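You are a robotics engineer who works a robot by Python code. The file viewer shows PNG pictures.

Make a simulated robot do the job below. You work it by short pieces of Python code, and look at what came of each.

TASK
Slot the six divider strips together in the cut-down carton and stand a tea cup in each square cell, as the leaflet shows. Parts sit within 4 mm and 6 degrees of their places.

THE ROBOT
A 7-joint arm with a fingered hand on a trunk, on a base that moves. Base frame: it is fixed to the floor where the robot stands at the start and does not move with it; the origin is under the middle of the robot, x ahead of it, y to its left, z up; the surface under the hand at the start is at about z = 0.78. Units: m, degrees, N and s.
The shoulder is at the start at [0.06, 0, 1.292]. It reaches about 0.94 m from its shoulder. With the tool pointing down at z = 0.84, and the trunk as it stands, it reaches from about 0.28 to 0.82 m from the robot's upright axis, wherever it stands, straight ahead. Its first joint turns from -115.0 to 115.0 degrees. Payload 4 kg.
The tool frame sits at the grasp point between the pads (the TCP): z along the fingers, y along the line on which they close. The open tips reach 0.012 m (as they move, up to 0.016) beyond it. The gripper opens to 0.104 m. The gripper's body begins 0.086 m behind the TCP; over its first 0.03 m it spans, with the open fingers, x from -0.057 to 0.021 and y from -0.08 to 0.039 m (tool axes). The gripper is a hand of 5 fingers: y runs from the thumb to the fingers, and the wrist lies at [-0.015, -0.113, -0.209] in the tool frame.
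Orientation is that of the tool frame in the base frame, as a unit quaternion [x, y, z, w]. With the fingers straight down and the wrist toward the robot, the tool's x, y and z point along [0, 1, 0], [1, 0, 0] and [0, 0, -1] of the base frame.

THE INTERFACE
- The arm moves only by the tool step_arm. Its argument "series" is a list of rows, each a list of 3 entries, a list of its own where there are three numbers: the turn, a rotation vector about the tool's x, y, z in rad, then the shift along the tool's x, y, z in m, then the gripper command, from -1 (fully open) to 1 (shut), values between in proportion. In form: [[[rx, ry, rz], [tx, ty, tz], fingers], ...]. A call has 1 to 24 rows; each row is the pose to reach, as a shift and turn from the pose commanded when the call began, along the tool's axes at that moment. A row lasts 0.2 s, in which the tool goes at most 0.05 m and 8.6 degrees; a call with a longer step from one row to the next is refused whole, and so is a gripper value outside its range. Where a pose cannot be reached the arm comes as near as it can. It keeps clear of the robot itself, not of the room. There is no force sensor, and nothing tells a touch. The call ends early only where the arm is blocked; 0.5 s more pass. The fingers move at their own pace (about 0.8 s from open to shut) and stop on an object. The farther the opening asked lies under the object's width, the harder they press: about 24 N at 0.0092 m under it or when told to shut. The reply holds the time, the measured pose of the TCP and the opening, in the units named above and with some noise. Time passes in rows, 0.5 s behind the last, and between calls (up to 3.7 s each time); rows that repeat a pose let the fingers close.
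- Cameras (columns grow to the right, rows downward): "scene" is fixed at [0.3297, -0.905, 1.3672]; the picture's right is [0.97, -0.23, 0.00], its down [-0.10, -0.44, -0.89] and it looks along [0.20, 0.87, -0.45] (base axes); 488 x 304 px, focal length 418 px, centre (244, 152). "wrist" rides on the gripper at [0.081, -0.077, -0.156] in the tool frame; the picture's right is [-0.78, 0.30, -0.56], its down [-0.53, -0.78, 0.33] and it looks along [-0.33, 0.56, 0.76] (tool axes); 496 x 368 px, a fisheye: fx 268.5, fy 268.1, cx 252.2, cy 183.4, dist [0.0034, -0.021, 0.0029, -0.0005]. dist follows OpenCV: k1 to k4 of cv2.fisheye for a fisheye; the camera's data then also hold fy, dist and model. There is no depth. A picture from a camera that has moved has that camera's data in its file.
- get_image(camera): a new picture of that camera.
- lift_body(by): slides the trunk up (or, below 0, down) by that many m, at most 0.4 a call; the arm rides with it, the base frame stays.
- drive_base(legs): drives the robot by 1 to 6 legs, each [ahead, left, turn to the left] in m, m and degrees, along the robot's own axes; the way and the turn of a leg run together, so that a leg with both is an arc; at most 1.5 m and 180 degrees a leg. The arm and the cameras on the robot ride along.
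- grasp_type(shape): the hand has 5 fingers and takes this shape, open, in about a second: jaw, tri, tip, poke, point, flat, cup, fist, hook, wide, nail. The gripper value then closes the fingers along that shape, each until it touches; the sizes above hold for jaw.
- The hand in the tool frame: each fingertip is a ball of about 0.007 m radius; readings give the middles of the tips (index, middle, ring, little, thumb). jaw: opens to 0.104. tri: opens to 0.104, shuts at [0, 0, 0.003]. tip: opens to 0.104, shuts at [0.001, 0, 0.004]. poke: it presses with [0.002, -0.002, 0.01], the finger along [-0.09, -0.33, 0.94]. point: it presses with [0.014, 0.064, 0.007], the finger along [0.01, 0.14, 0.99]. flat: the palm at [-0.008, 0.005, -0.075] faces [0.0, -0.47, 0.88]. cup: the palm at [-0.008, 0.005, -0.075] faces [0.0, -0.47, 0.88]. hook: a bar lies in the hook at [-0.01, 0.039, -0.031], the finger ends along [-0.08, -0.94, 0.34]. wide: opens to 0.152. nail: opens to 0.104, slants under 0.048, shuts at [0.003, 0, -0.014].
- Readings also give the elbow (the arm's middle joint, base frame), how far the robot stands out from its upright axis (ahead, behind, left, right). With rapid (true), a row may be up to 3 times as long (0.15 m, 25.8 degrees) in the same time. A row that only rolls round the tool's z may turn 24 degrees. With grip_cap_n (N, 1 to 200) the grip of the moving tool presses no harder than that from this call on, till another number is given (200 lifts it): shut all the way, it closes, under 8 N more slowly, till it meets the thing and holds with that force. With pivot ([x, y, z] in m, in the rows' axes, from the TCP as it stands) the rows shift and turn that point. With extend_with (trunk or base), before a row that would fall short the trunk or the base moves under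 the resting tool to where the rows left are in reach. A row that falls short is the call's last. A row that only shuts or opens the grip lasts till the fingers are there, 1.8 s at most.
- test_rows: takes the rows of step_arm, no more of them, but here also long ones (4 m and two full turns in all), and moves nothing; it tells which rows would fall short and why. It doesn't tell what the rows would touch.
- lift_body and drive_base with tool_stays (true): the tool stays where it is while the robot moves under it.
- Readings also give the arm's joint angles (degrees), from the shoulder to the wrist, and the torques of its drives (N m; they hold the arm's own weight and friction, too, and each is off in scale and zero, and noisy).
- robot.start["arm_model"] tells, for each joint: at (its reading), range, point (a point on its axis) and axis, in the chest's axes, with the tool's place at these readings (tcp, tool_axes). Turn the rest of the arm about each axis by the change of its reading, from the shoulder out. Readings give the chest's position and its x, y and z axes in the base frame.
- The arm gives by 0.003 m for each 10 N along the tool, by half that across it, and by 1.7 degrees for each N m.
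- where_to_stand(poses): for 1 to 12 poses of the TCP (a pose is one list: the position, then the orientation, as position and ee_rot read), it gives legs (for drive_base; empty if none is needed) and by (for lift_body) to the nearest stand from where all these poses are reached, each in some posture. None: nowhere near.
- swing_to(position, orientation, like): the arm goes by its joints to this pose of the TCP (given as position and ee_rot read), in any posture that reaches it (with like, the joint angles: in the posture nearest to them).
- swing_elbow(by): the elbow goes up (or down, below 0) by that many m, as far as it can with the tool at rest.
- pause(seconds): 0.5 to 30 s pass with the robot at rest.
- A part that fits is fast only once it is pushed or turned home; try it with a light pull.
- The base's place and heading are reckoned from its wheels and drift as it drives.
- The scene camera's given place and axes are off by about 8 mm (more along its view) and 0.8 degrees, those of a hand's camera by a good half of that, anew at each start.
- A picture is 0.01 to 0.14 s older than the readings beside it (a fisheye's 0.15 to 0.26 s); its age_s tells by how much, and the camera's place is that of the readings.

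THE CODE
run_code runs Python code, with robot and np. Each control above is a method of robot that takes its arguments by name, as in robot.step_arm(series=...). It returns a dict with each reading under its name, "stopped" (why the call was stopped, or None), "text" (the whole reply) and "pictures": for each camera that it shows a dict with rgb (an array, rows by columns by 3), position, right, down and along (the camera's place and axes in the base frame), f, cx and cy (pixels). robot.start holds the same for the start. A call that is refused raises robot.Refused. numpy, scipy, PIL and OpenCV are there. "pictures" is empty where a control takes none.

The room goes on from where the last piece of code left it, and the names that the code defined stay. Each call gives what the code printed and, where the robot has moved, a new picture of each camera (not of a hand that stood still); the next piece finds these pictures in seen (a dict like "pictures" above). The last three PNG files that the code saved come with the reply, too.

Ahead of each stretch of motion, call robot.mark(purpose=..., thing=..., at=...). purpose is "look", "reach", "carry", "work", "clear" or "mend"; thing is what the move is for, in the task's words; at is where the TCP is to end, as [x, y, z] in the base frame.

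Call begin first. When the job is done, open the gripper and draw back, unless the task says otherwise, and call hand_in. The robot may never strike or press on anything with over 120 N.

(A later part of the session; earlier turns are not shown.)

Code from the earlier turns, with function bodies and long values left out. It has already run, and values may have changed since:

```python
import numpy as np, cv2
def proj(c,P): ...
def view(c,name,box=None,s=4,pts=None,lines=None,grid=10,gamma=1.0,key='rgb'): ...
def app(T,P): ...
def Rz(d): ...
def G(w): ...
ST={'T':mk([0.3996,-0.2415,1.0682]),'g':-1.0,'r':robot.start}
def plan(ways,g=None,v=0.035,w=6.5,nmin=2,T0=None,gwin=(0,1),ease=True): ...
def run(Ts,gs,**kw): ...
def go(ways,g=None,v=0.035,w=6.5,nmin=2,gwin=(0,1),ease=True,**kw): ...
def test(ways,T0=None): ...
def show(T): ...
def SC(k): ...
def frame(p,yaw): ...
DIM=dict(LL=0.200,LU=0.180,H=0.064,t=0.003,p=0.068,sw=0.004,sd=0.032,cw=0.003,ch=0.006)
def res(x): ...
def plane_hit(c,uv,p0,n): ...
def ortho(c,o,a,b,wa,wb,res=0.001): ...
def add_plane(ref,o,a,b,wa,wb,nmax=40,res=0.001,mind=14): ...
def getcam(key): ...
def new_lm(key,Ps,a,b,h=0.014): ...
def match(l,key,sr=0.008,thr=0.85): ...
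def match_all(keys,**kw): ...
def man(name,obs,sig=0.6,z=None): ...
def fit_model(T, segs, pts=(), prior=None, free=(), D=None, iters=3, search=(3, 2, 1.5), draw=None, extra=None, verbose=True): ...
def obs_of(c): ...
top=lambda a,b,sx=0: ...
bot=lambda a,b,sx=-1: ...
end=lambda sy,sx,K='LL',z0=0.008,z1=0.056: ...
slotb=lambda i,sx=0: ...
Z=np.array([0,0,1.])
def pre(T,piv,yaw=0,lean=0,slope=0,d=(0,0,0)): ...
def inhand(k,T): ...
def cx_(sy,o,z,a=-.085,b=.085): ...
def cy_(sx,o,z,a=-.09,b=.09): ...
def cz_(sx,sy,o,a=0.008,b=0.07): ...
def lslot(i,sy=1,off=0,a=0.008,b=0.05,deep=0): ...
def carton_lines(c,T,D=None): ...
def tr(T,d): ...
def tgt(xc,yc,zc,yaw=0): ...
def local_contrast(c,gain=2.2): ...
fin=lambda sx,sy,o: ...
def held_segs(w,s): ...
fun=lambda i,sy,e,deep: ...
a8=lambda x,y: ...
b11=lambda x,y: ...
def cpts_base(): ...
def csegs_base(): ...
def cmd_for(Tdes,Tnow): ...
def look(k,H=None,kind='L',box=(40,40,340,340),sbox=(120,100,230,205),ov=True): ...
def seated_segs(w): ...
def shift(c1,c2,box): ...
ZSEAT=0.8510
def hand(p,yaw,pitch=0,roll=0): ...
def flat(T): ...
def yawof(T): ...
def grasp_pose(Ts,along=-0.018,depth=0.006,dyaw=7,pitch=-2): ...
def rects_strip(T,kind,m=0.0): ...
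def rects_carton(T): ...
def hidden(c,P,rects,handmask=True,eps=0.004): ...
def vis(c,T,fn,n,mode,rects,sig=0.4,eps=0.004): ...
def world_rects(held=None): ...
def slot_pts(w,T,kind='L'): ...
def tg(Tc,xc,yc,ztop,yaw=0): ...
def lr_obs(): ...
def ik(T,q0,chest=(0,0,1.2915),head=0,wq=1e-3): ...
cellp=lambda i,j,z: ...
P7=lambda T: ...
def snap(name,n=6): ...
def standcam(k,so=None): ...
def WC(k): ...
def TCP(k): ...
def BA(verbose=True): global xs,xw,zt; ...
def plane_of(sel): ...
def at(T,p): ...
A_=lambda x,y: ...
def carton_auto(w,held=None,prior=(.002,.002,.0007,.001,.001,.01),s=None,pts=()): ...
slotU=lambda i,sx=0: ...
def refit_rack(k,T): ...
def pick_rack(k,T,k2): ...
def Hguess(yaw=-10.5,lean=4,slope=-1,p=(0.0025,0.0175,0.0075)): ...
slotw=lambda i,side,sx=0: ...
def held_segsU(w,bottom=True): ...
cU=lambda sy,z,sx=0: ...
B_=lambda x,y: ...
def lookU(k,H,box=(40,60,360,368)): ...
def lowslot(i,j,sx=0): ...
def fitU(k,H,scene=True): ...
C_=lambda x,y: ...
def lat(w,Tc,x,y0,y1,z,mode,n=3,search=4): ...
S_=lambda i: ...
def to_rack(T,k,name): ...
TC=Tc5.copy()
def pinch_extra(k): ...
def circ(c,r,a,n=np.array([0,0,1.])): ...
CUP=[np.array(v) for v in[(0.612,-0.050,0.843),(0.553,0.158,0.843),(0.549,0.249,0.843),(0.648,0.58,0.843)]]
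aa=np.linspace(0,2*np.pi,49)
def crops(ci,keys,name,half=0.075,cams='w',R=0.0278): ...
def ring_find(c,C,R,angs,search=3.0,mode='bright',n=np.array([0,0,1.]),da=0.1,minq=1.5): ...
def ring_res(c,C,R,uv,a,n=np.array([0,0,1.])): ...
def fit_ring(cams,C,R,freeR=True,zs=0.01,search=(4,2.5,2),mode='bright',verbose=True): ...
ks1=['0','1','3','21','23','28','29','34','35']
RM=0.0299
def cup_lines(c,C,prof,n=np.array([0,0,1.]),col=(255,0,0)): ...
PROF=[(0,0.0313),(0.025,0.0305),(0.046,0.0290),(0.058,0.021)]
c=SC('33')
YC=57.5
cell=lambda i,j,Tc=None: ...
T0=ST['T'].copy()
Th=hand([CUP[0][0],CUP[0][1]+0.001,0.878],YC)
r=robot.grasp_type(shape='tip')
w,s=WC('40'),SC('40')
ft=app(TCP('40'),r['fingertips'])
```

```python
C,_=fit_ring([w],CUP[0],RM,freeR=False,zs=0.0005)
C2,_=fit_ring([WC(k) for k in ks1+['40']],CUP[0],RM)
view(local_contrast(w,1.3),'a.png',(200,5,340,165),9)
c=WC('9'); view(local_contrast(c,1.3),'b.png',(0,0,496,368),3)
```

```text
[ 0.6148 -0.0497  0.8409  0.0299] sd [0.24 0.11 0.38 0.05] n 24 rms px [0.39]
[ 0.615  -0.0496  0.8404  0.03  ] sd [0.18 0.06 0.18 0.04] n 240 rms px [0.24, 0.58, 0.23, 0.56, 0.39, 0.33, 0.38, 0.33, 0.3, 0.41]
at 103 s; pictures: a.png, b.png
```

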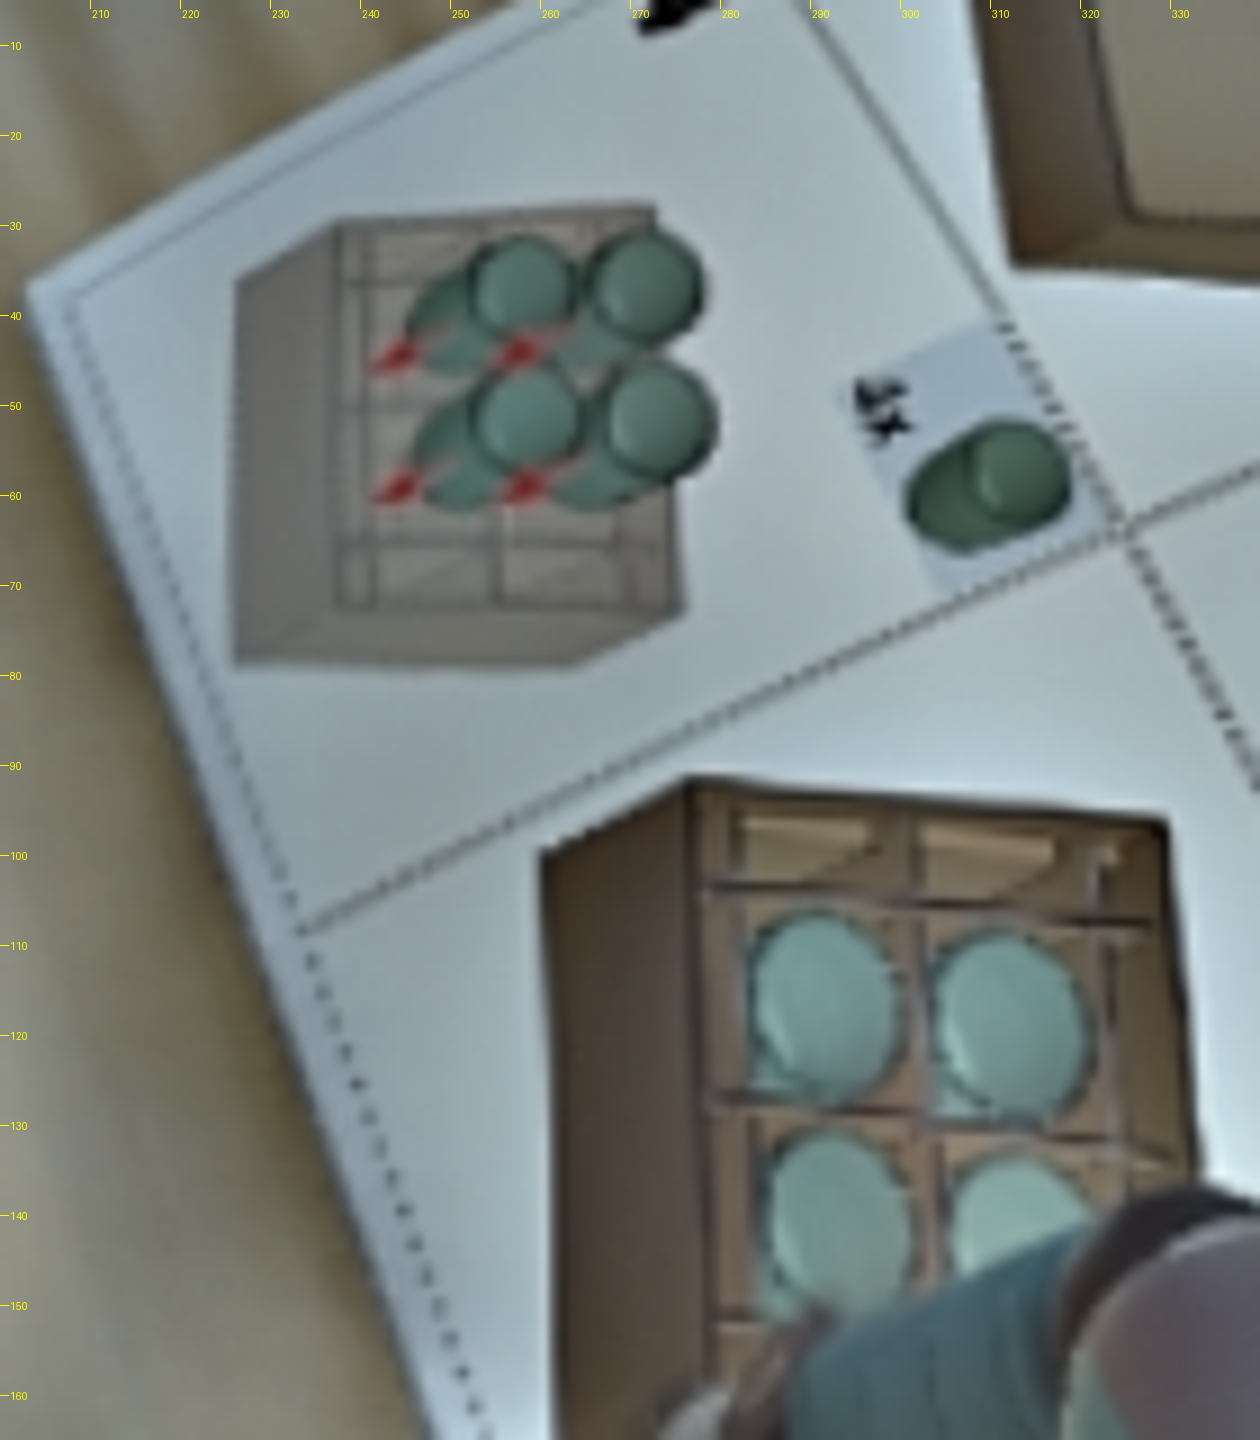

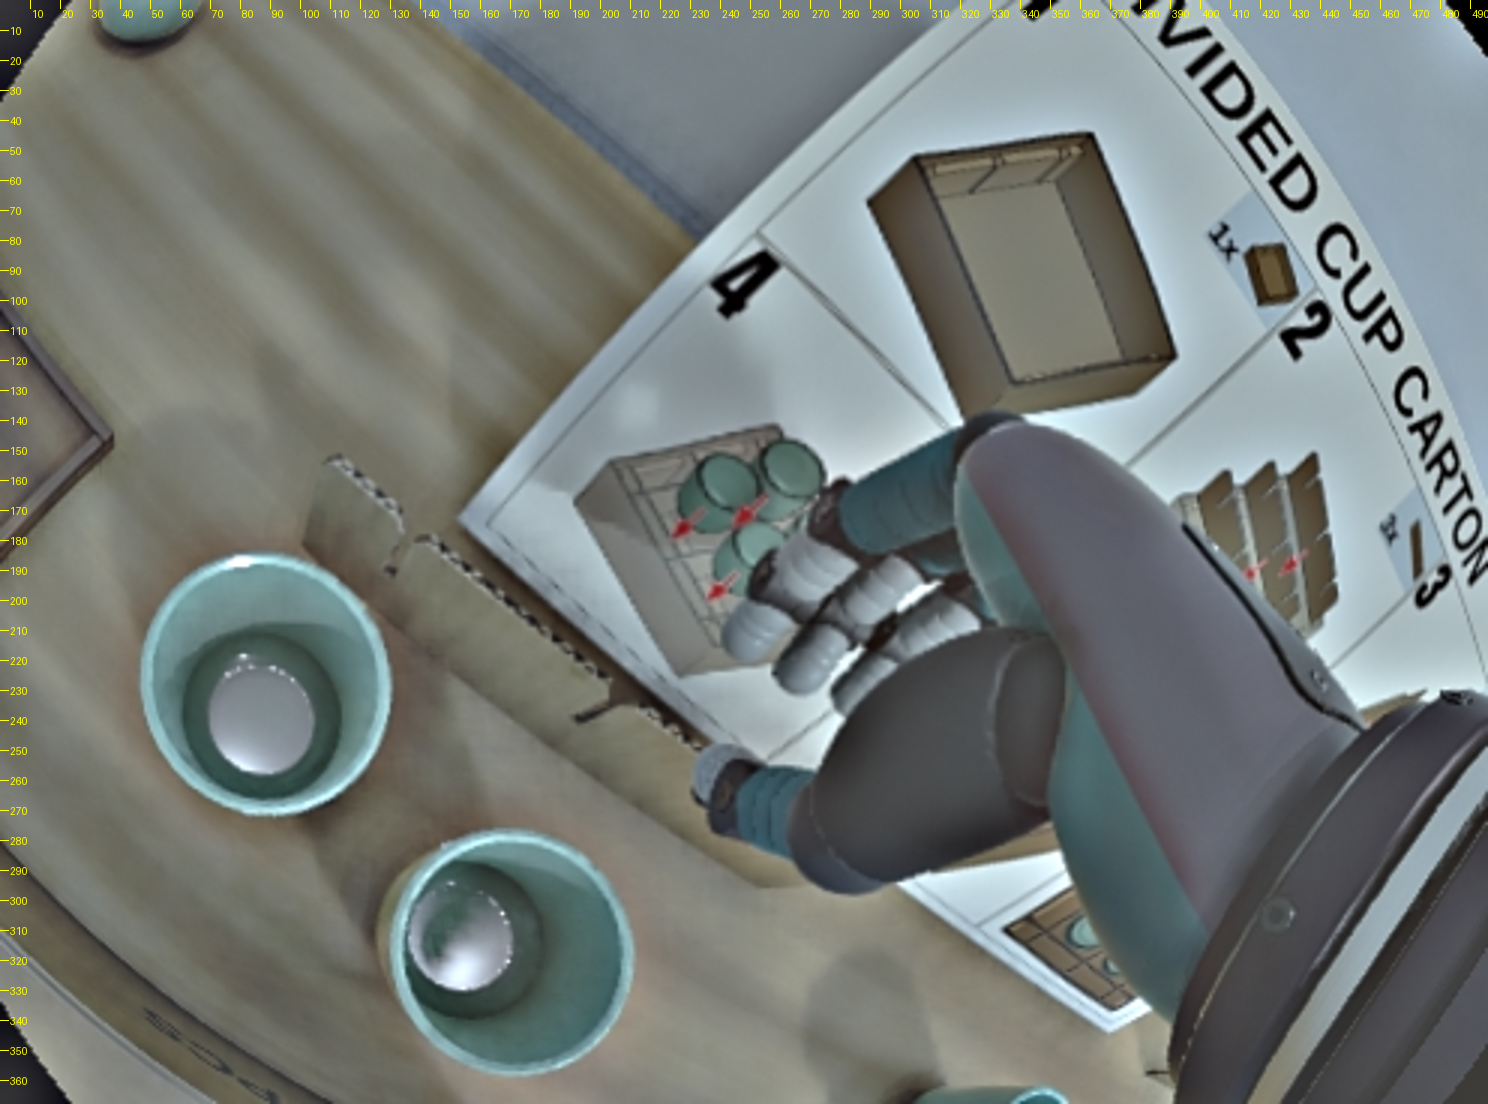

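```python
CUP[0]=np.array([0.6148,-0.0497,0.8409])
def cup_grasp(C,yaw=YC,depth=0.0045):
    T=hand([C[0],C[1],0.8413-depth+0.003],yaw); T[:3,3]-=0.001*T[:3,0]; return T
Tg=cup_grasp(CUP[0]); Tcm=Tg@np.linalg.inv(TCP('40'))@ST['T']; Tcm[2,3]-=0.0007
print(show(Tcm))
r=go([Tcm],g=G(0.076),v=0.014,gwin=(0,0.8)); print(r['fingertips'])
w,s=snap('41'); match_all(['w41']); BA(False); w,s=WC('41'),SC('41'); print(show(TCP('41')),'|',show(ST['T']))
C,_=fit_ring([w],CUP[0],RM,freeR=False,zs=0.0005); print('cup in tool',np.round(app(np.linalg.inv(TCP('41')),C)*1000,1))
ft=app(TCP('41'),r['fingertips'])
view(local_contrast(w,1.5),'a.png',(160,130,340,320),8,lines=cup_lines(w,C,PROF),pts=proj(w,ft))
view(local_contrast(s,1.5),'b.png',(235,140,315,220),14,pts=proj(s,ft))
```

```text
[ 0.6157 -0.05    0.8417] yaw,pitch,roll [57.54  0.1  -0.21]
t 106.4 pos [0.6156, -0.0509, 0.8395] err(base mm) [-0.1 -0.9 -2.2] rot err(tool deg) [-0.15  0.47  0.06] gap 0.0807 stopped None
   q [5.1, 81.7, 25.5, 76.1, 56.2, 8.9, -117.8] tau [-0.61, -20.51, 5.13, -2.22, 0.51, 0.25, 0.01] elbow [0.4237, -0.2896, 1.3423] chest z 1.2911
[[0.0006, 0.0445, 0.005], [-0.0091, -0.0039, -0.0481], [-0.0248, -0.007, -0.0567], [-0.0361, -0.0076, -0.0615], [-0.0003, -0.0456, 0.0037]]
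w41 58; 
[ 0.6156 -0.0489  0.8405] yaw,pitch,roll [57.45 -0.02  0.22] | [ 0.6157 -0.05    0.8417] yaw,pitch,roll [57.54  0.1  -0.21]
[ 0.6144 -0.0491  0.8422  0.0299] sd [0.66 0.38 1.11 0.06] n 18 rms px [0.97]
cup in tool [[ 0.8 -0.8 -1.8]]
at 106 s; pictures: scene, wrist, a.png, b.png
```

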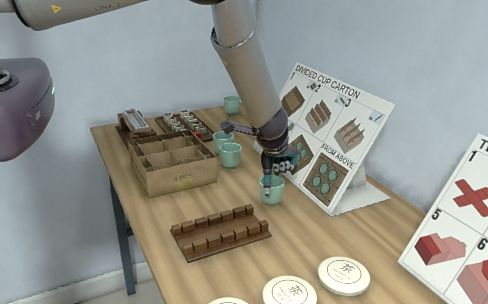

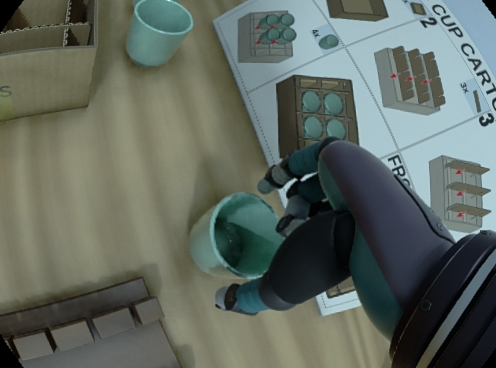

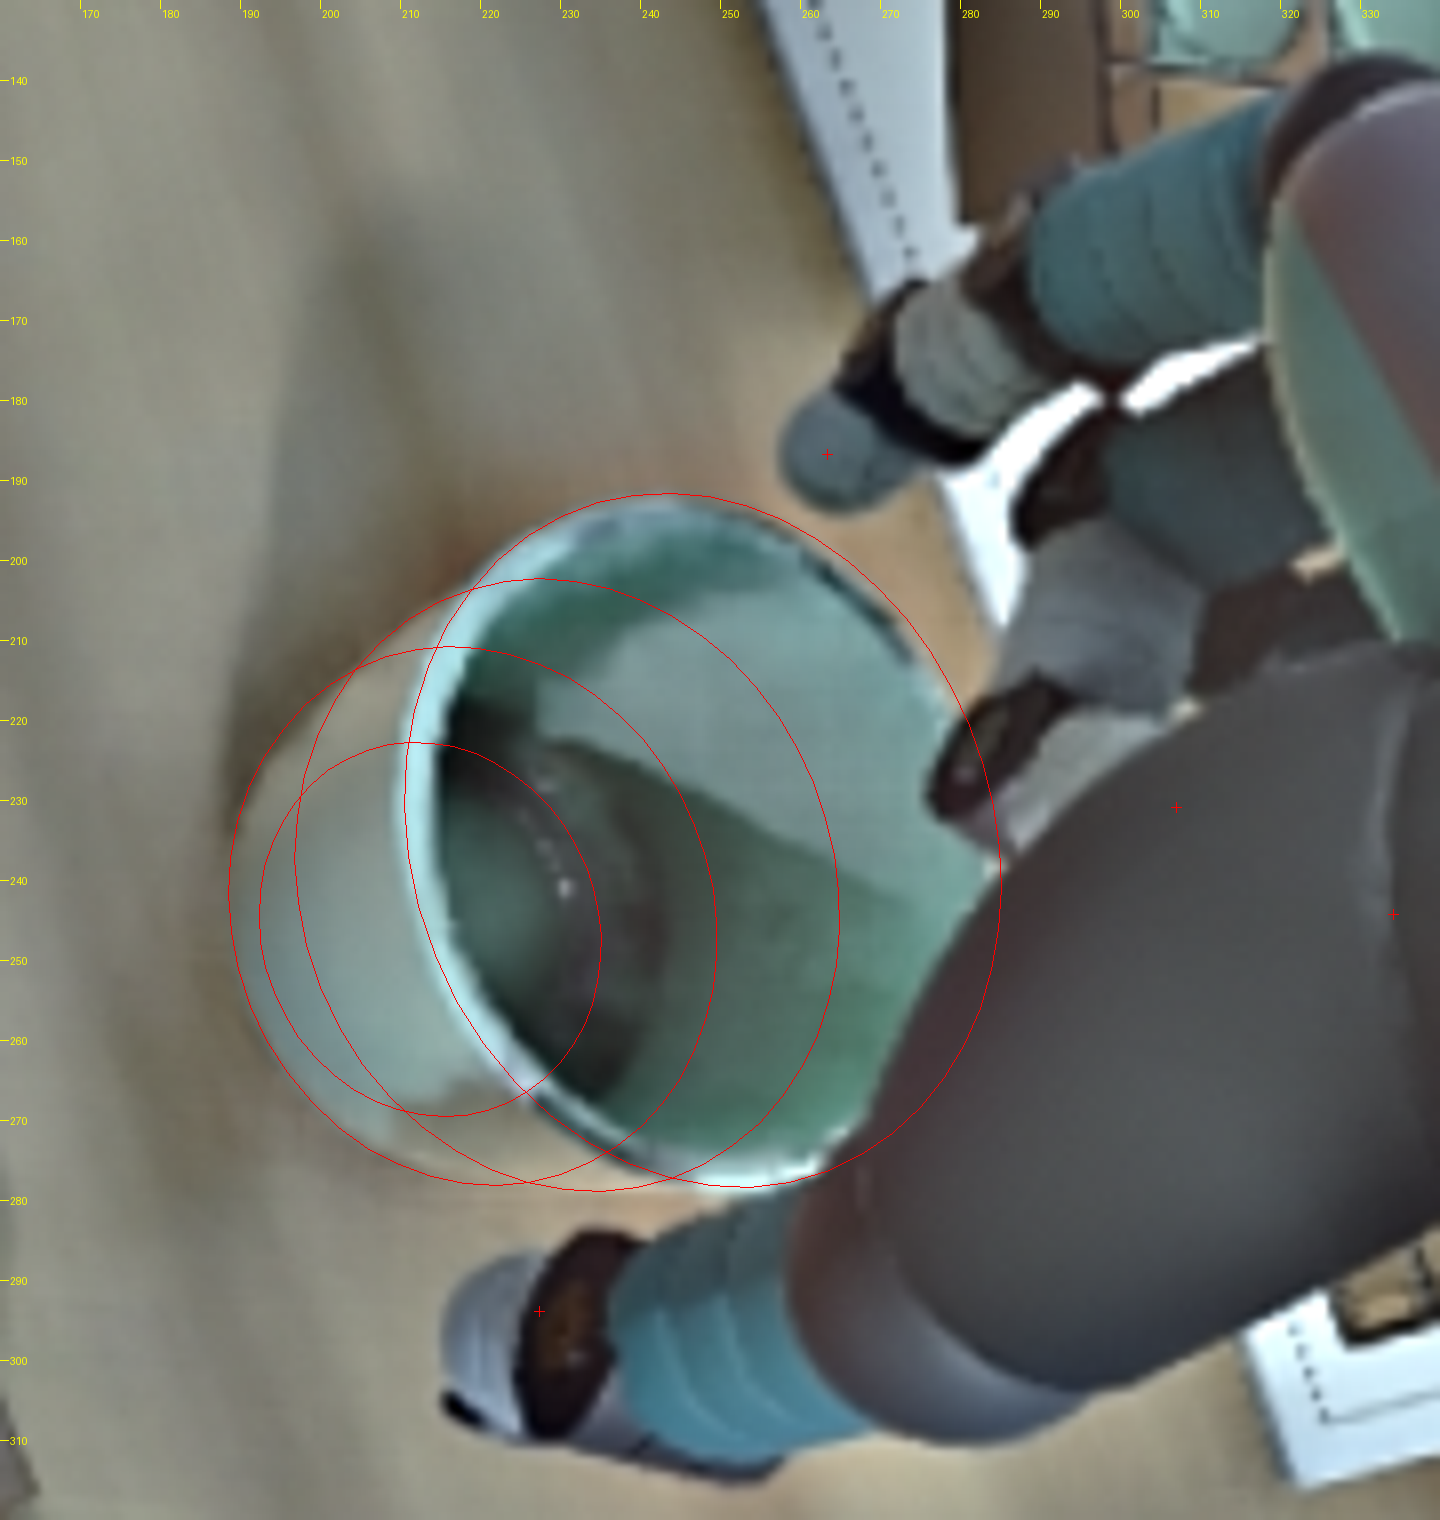

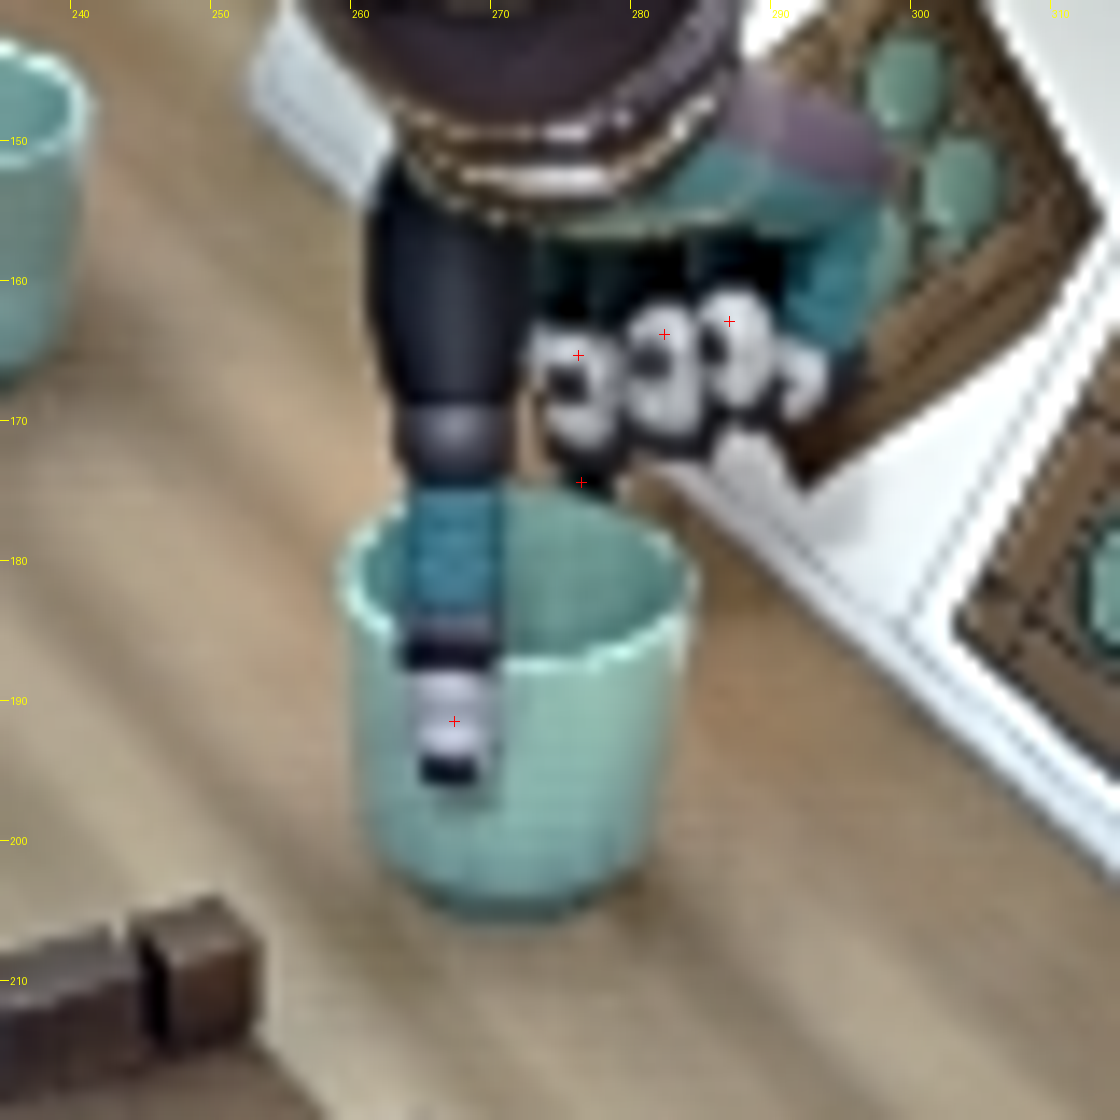

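```python
print('cup in tool',np.round(app(np.linalg.inv(TCP('41')),CUP[0])*1000,1))
r=run([ST['T'].copy()],[1.0],grip_cap_n=10); print(r['fingertips'])
w,s=snap('42'); match_all(['w42']); BA(False); w,s=WC('42'),SC('42'); print(show(TCP('42')),'|',show(ST['T']))
ft=app(TCP('42'),r['fingertips'])
view(local_contrast(w,1.5),'a.png',(160,130,340,320),8,lines=cup_lines(w,CUP[0],PROF),pts=proj(w,ft))
view(local_contrast(s,1.5),'b.png',(235,140,315,220),14,pts=proj(s,ft))
```

```text
cup in tool [[ 0.2 -1.1 -0.4]]
t 108.0 pos [0.6155, -0.0509, 0.8396] err(base mm) [-0.2 -0.9 -2.1] rot err(tool deg) [-0.15  0.47  0.06] gap 0.0553 stopped None
   q [5.1, 81.7, 25.4, 76.1, 56.2, 9.0, -117.8] tau [-1.31, -21.11, 4.63, -2.34, 0.47, 0.38, 0.08] elbow [0.4237, -0.2896, 1.3423] chest z 1.2911
[[-0.0003, 0.0339, 0.0044], [-0.0092, -0.0037, -0.0542], [-0.0248, -0.0068, -0.0621], [-0.0363, -0.0076, -0.0675], [0.0007, -0.0382, 0.003]]
w42 58; 
[ 0.6152 -0.0491  0.8404] yaw,pitch,roll [57.44 -0.03  0.26] | [ 0.6157 -0.05    0.8417] yaw,pitch,roll [57.54  0.1  -0.21]
at 108 s; pictures: scene, wrist, a.png, b.png
```

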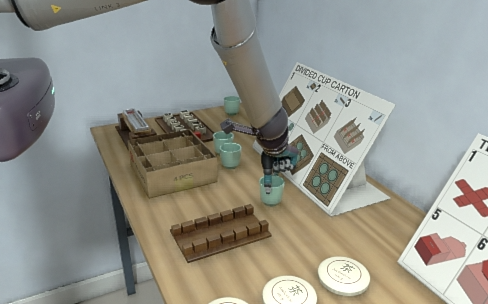

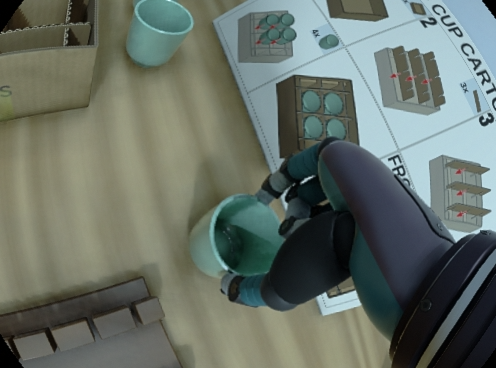

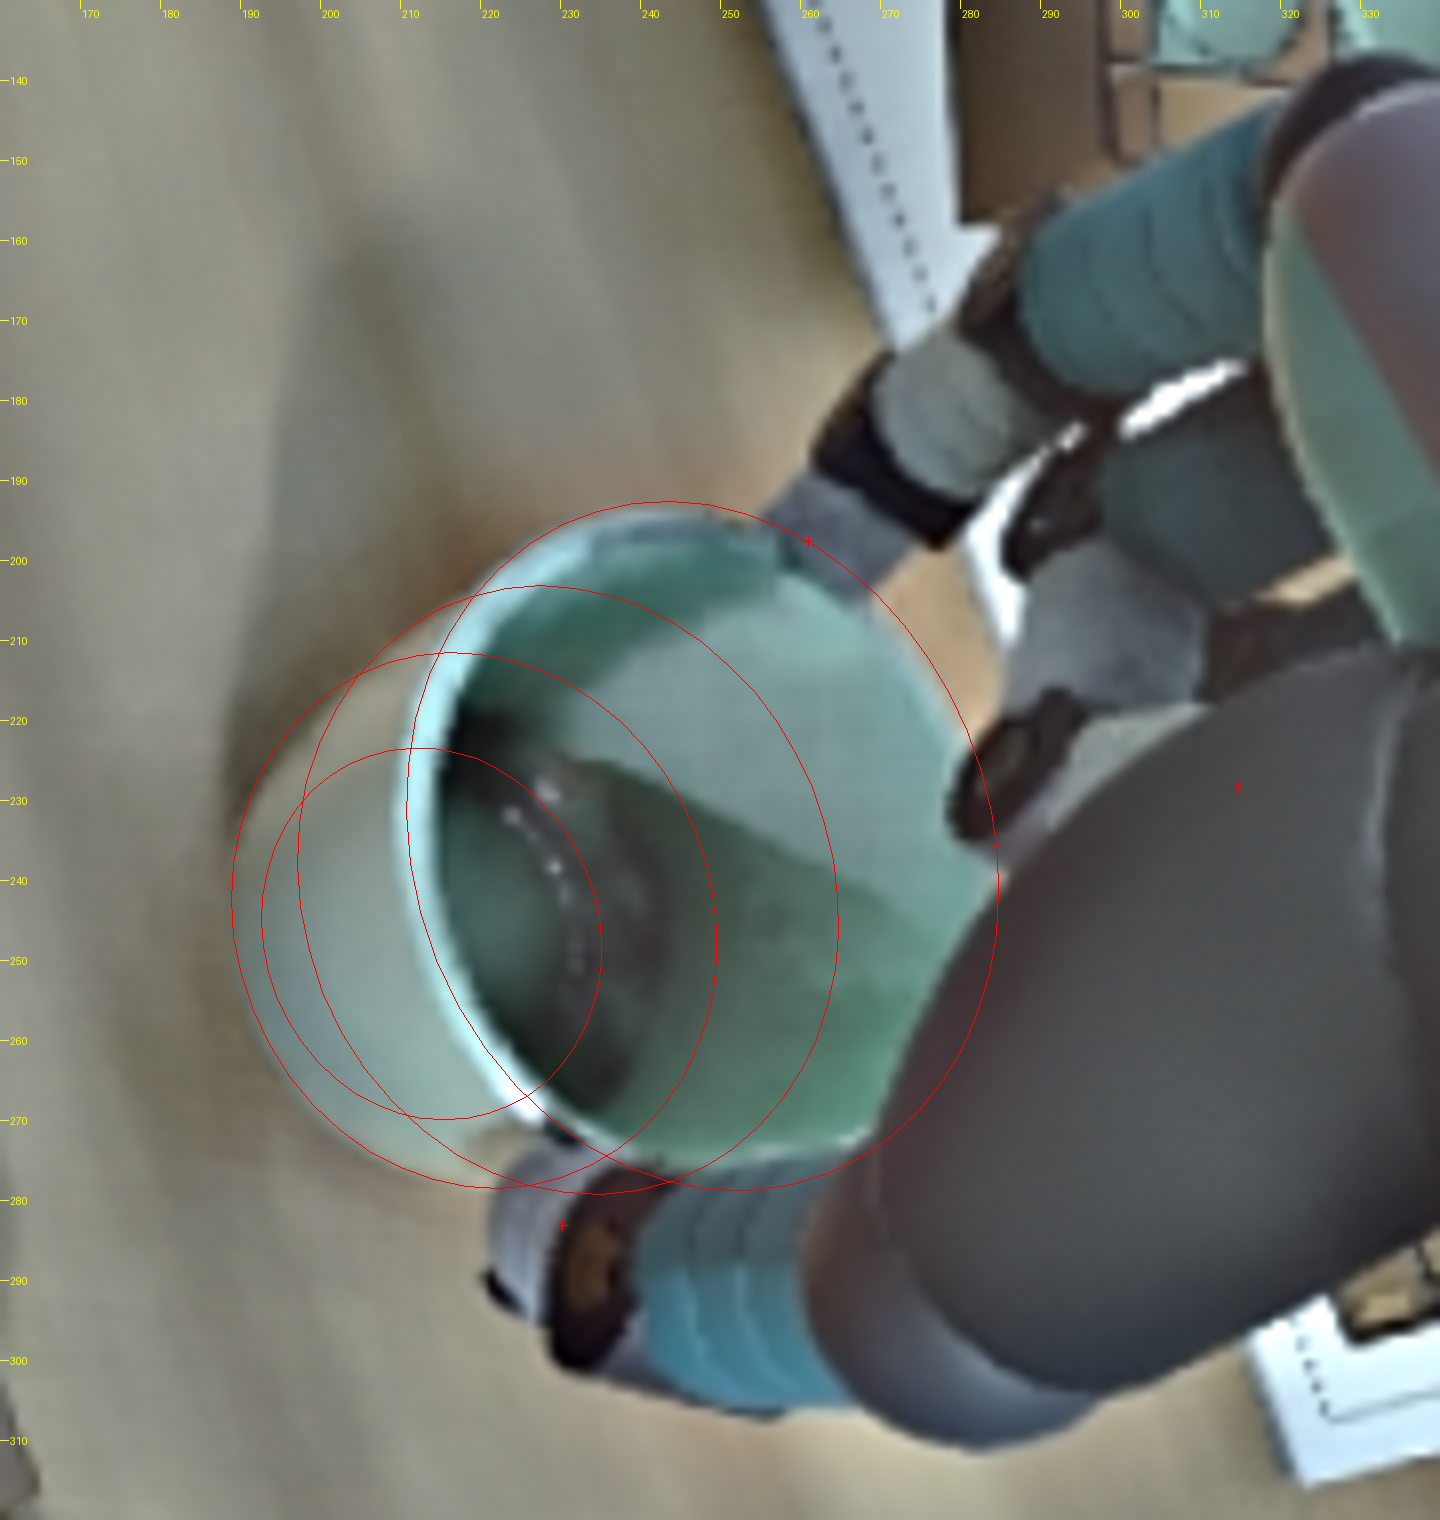

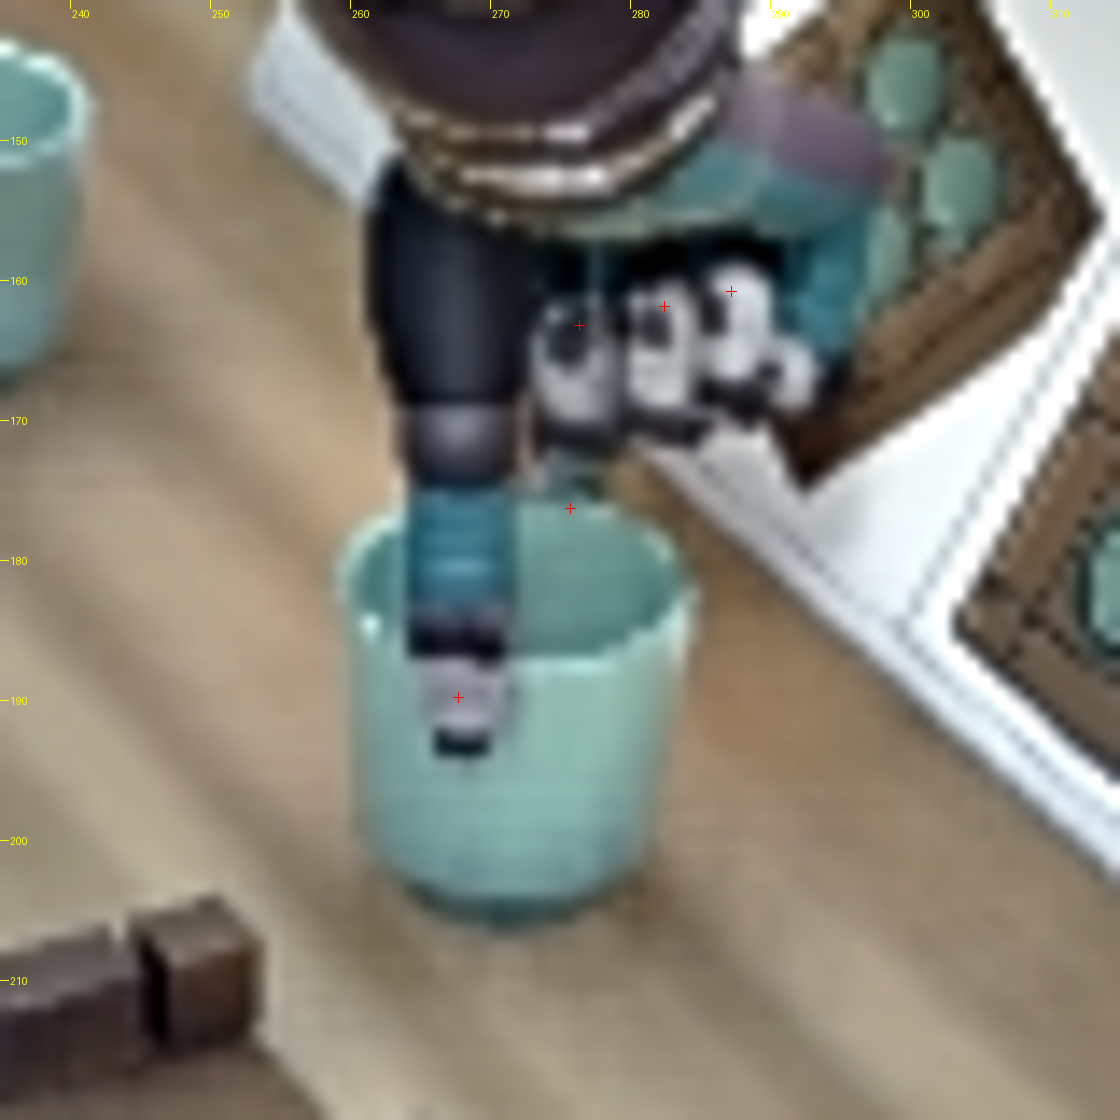

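```python
P=cell(-1,-1)
robot.mark(purpose='carry',thing='first tea cup',at=[float(P[0]),float(P[1]),0.852])
r=go([tr(ST['T'],0.02*Z)],v=0.012,nmin=3); print(r['fingertips'])
w,s=snap('43'); match_all(['w43']); BA(False); w,s=WC('43'),SC('43'); print(show(TCP('43')),'|',show(ST['T']))
Hc=np.linalg.inv(TCP('42'))@frame(CUP[0]+0.001*np.array([-0.537,-0.843,0]),0)
Tcup=TCP('43')@Hc
ft=app(TCP('43'),r['fingertips'])
view(local_contrast(w,1.5),'a.png',(160,130,340,320),8,lines=cup_lines(w,Tcup[:3,3],PROF,Tcup[:3,2]),pts=proj(w,ft))
view(local_contrast(s,1.5),'b.png',(235,140,315,220),14,lines=cup_lines(s,Tcup[:3,3],PROF,Tcup[:3,2]),pts=proj(s,ft))
```

```text
t 109.1 pos [0.6169, -0.0509, 0.8607] err(base mm) [ 1.2 -0.9 -1. ] rot err(tool deg) [-0.07  0.32 -0.05] gap 0.0553 stopped None
   q [4.8, 78.4, 24.7, 78.3, 56.1, 9.6, -115.9] tau [-1.45, -21.54, 4.51, -2.78, 0.53, 0.45, 0.1] elbow [0.4216, -0.2861, 1.3629] chest z 1.2911
[[-0.0003, 0.0339, 0.0044], [-0.0093, -0.0019, -0.0591], [-0.0243, -0.005, -0.0656], [-0.0378, -0.0049, -0.0707], [0.0007, -0.0382, 0.003]]
w43 70; 
[ 0.6152 -0.049   0.8586] yaw,pitch,roll [57.46 -0.09  0.23] | [ 0.6157 -0.05    0.8617] yaw,pitch,roll [57.54  0.1  -0.21]
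at 109 s; pictures: scene, wrist, a.png, b.png
```

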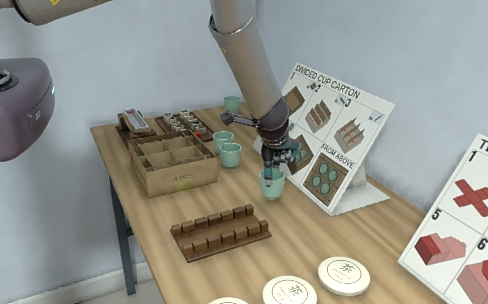

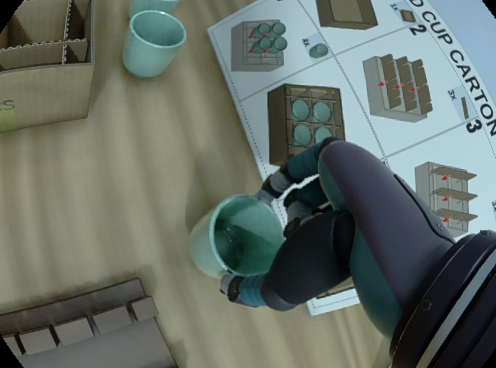

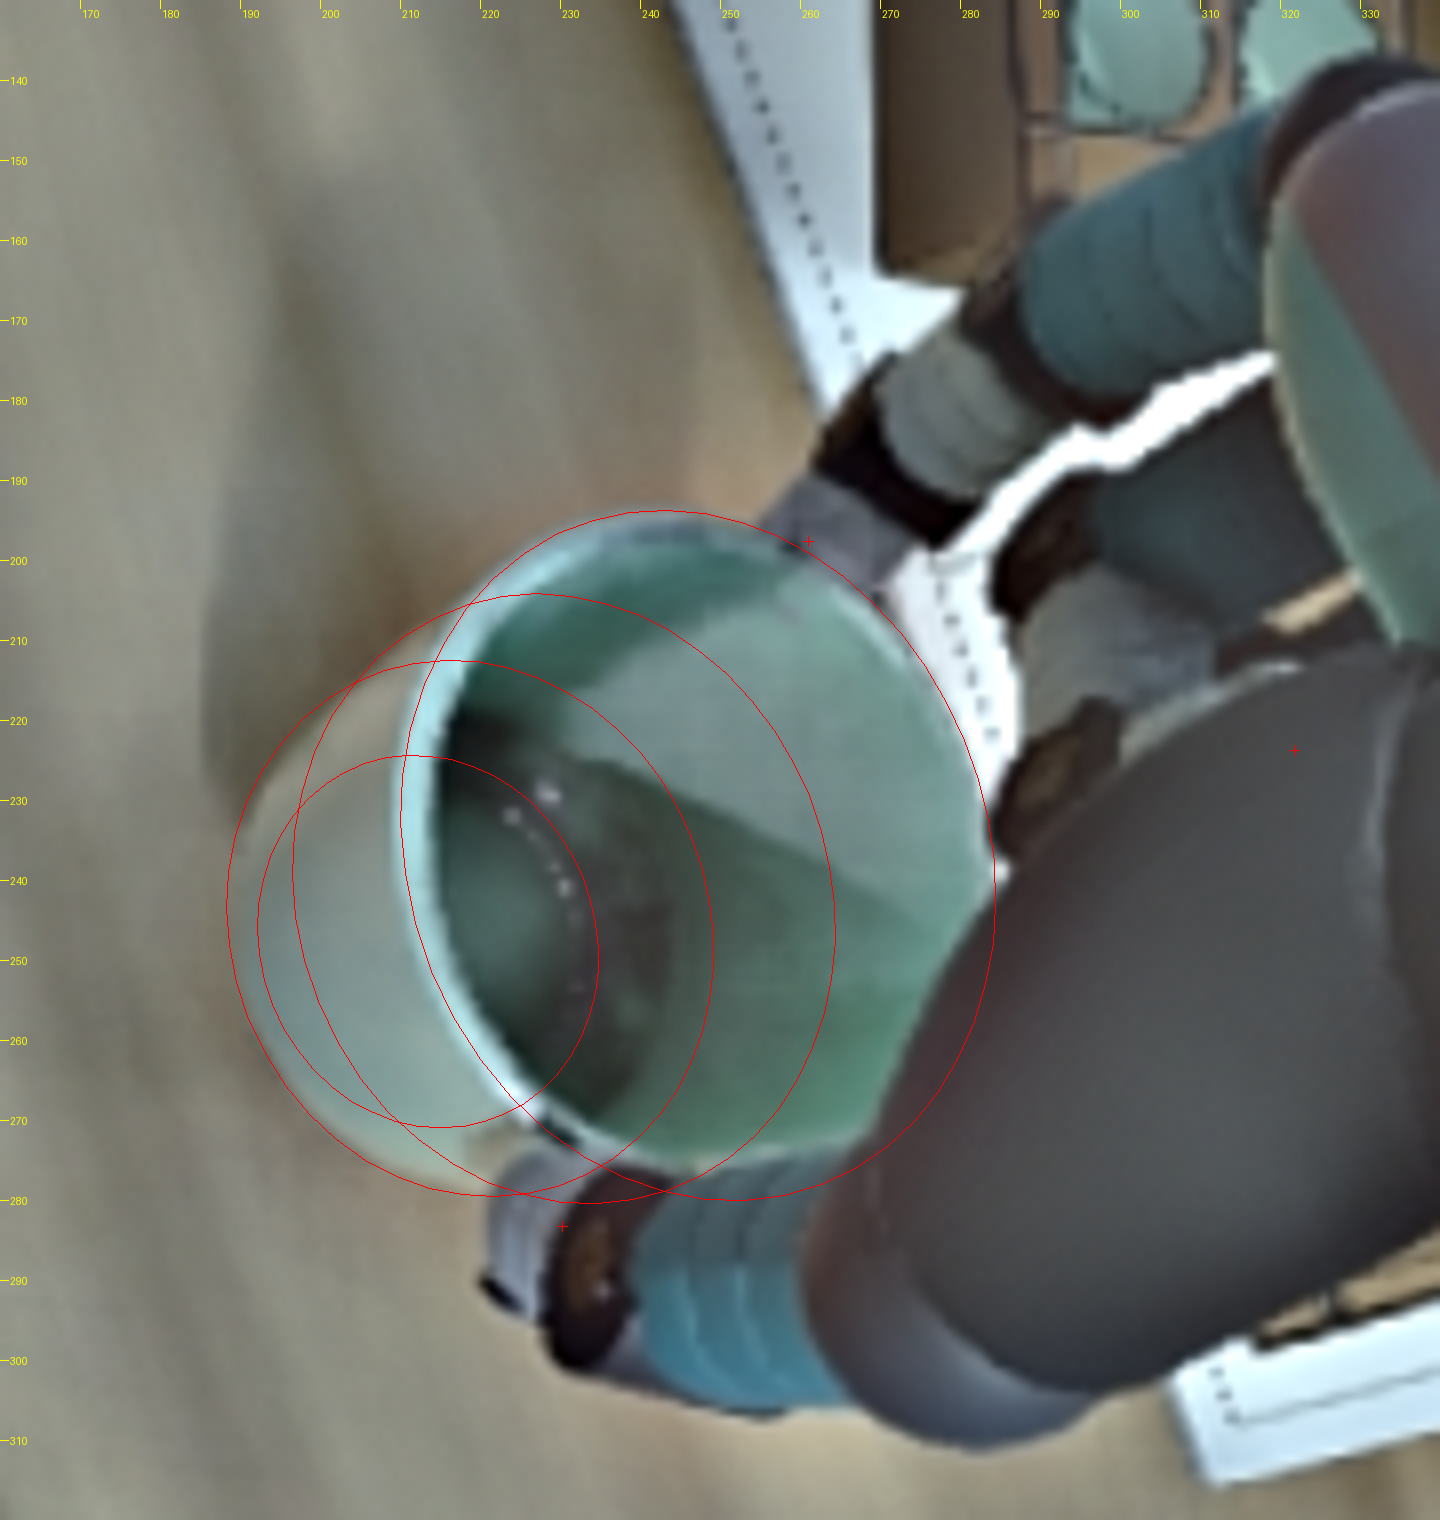

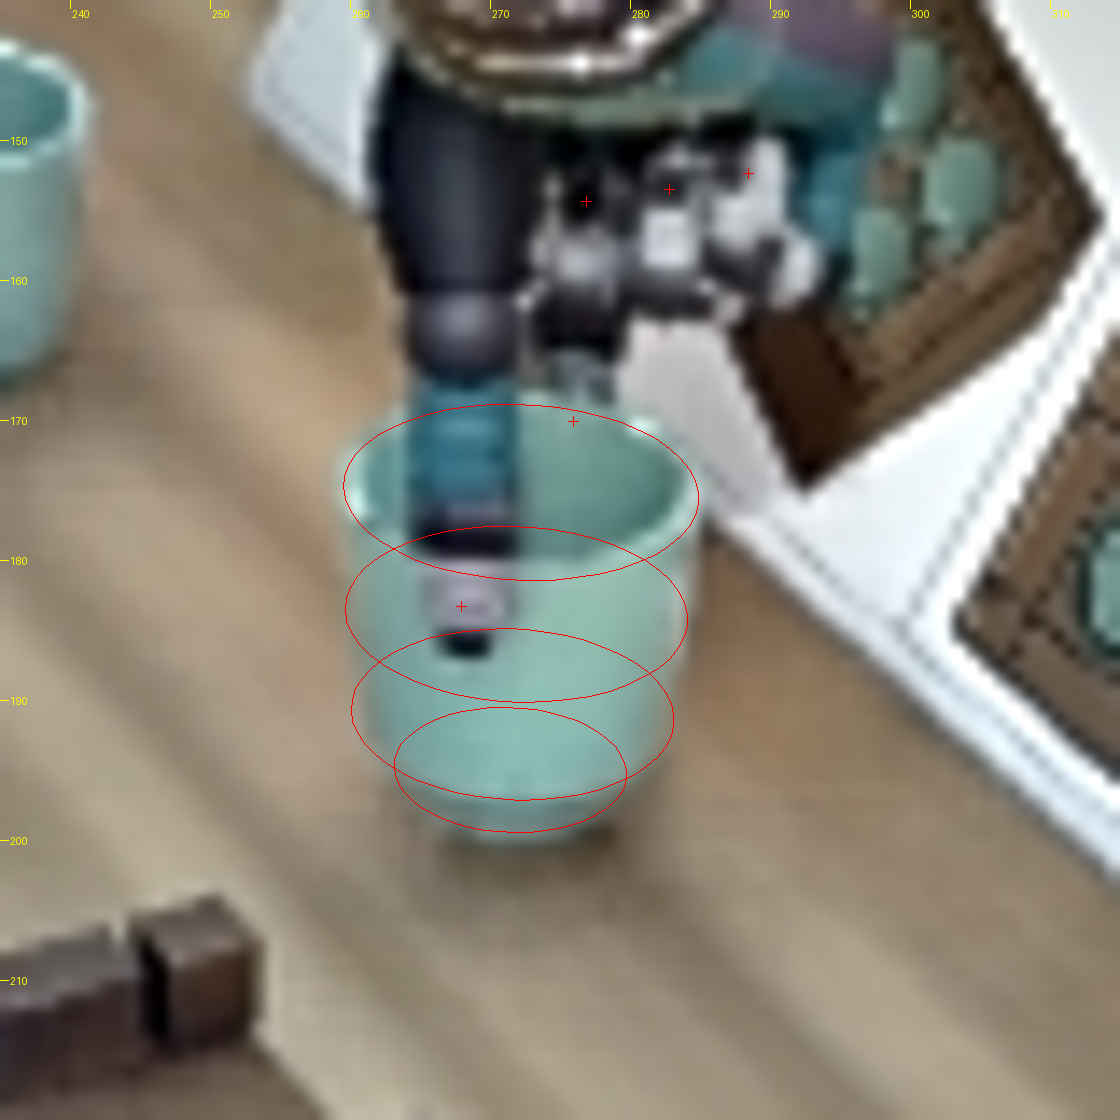

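```python
TCg=frame([0.3842,0.1608,0.781],12.45); P=cell(-1,-1,TCg)
T0=ST['T'].copy()
Te=hand([P[0]+0.0011,P[1]+0.0018,0.928],YC)
d=Te[:3,3]-T0[:3,3]; d[2]=0
ways=[tr(T0,0.045*Z+0.04*d),hand(T0[:3,3]+0.35*d+0.078*Z,YC),hand(T0[:3,3]+0.75*d+0.078*Z,YC),Te]
Ts,gs=plan(ways,v=0.032); print(len(Ts),[np.round(T[:3,3],3).tolist() for T in Ts])
r=run(Ts,gs); print(r['fingertips'])
def lookC(k,Hc,box=(100,110,360,350),Tc=None):
    Tc=TC if Tc is None else Tc
    w,s=snap(k); w,s=WC(k),SC(k); print('TCP',show(TCP(k)),'| cmd',show(ST['T']))
    L=carton_lines(w,Tc)[:2]; L=[(a,(0,255,0)) for a,_ in L]; p=DIM['p']
    for i in(-1,0,1):
        for A,B in[([i*p,-.1],[i*p,.1]),([-.0915,i*p],[.0915,i*p])]:
            Q=app(Tc,[[*(np.array(A)+(np.array(B)-A)*t),ZSEAT-Tc[2,3]] for t in np.linspace(0,1,15)]); L.append((proj(w,Q),(0,255,0)))
    Ls=carton_lines(s,Tc)[:1]
    if Hc is not None:
        T=TCP(k)@Hc; print('rel carton (if unslipped)',np.round(app(np.linalg.inv(Tc),T[:3,3])*1000,1)); L+=cup_lines(w,T[:3,3],PROF,T[:3,2]); Ls+=cup_lines(s,T[:3,3],PROF,T[:3,2])
    z=1560/max(box[2]-box[0],box[3]-box[1])
    view(local_contrast(w,1.8),'a.png',box,z,lines=L); view(local_contrast(w,1.8),'b.png',box,z); view(local_contrast(s,1.5),'c.png',(120,100,230,205),12,lines=Ls)
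    return w,s
w,s=lookC('44',Hc,Tc=TCg)
```

```text
15 [[0.616, -0.05, 0.866], [0.614, -0.049, 0.878], [0.609, -0.046, 0.898], [0.593, -0.035, 0.919], [0.569, -0.019, 0.931], [0.543, -0.002, 0.938], [0.517, 0.015, 0.94], [0.491, 0.032, 0.94], [0.465, 0.05, 0.94], [0.439, 0.067, 0.94], [0.413, 0.084, 0.939], [0.389, 0.1, 0.936], [0.372, 0.111, 0.931], [0.362, 0.118, 0.929], [0.358, 0.12, 0.928]]
t 112.4 pos [0.3594, 0.1178, 0.9283] err(base mm) [ 1.1 -2.4  0.3] rot err(tool deg) [0.06 0.22 0.02] gap 0.0544 stopped None
   q [1.0, 86.0, 58.4, 113.2, 36.5, -45.7, -96.3] tau [-1.21, -15.09, 8.08, 1.52, -0.39, -0.01, 0.09] elbow [0.4268, -0.267, 1.3149] chest z 1.2927
[[-0.0003, 0.0339, 0.0044], [-0.0093, -0.0019, -0.0591], [-0.0251, -0.0046, -0.065], [-0.0378, -0.0049, -0.0707], [0.0007, -0.0382, 0.003]]
TCP [0.3585 0.1201 0.9282] yaw,pitch,roll [57.52 -0.08  0.2 ] | cmd [0.3583 0.1202 0.928 ] yaw,pitch,roll [57.5  0.   0. ]
rel carton (if unslipped) [[-35.1 -35.4 147.6]]
at 112 s; pictures: scene, wrist, a.png, b.png, c.png
```

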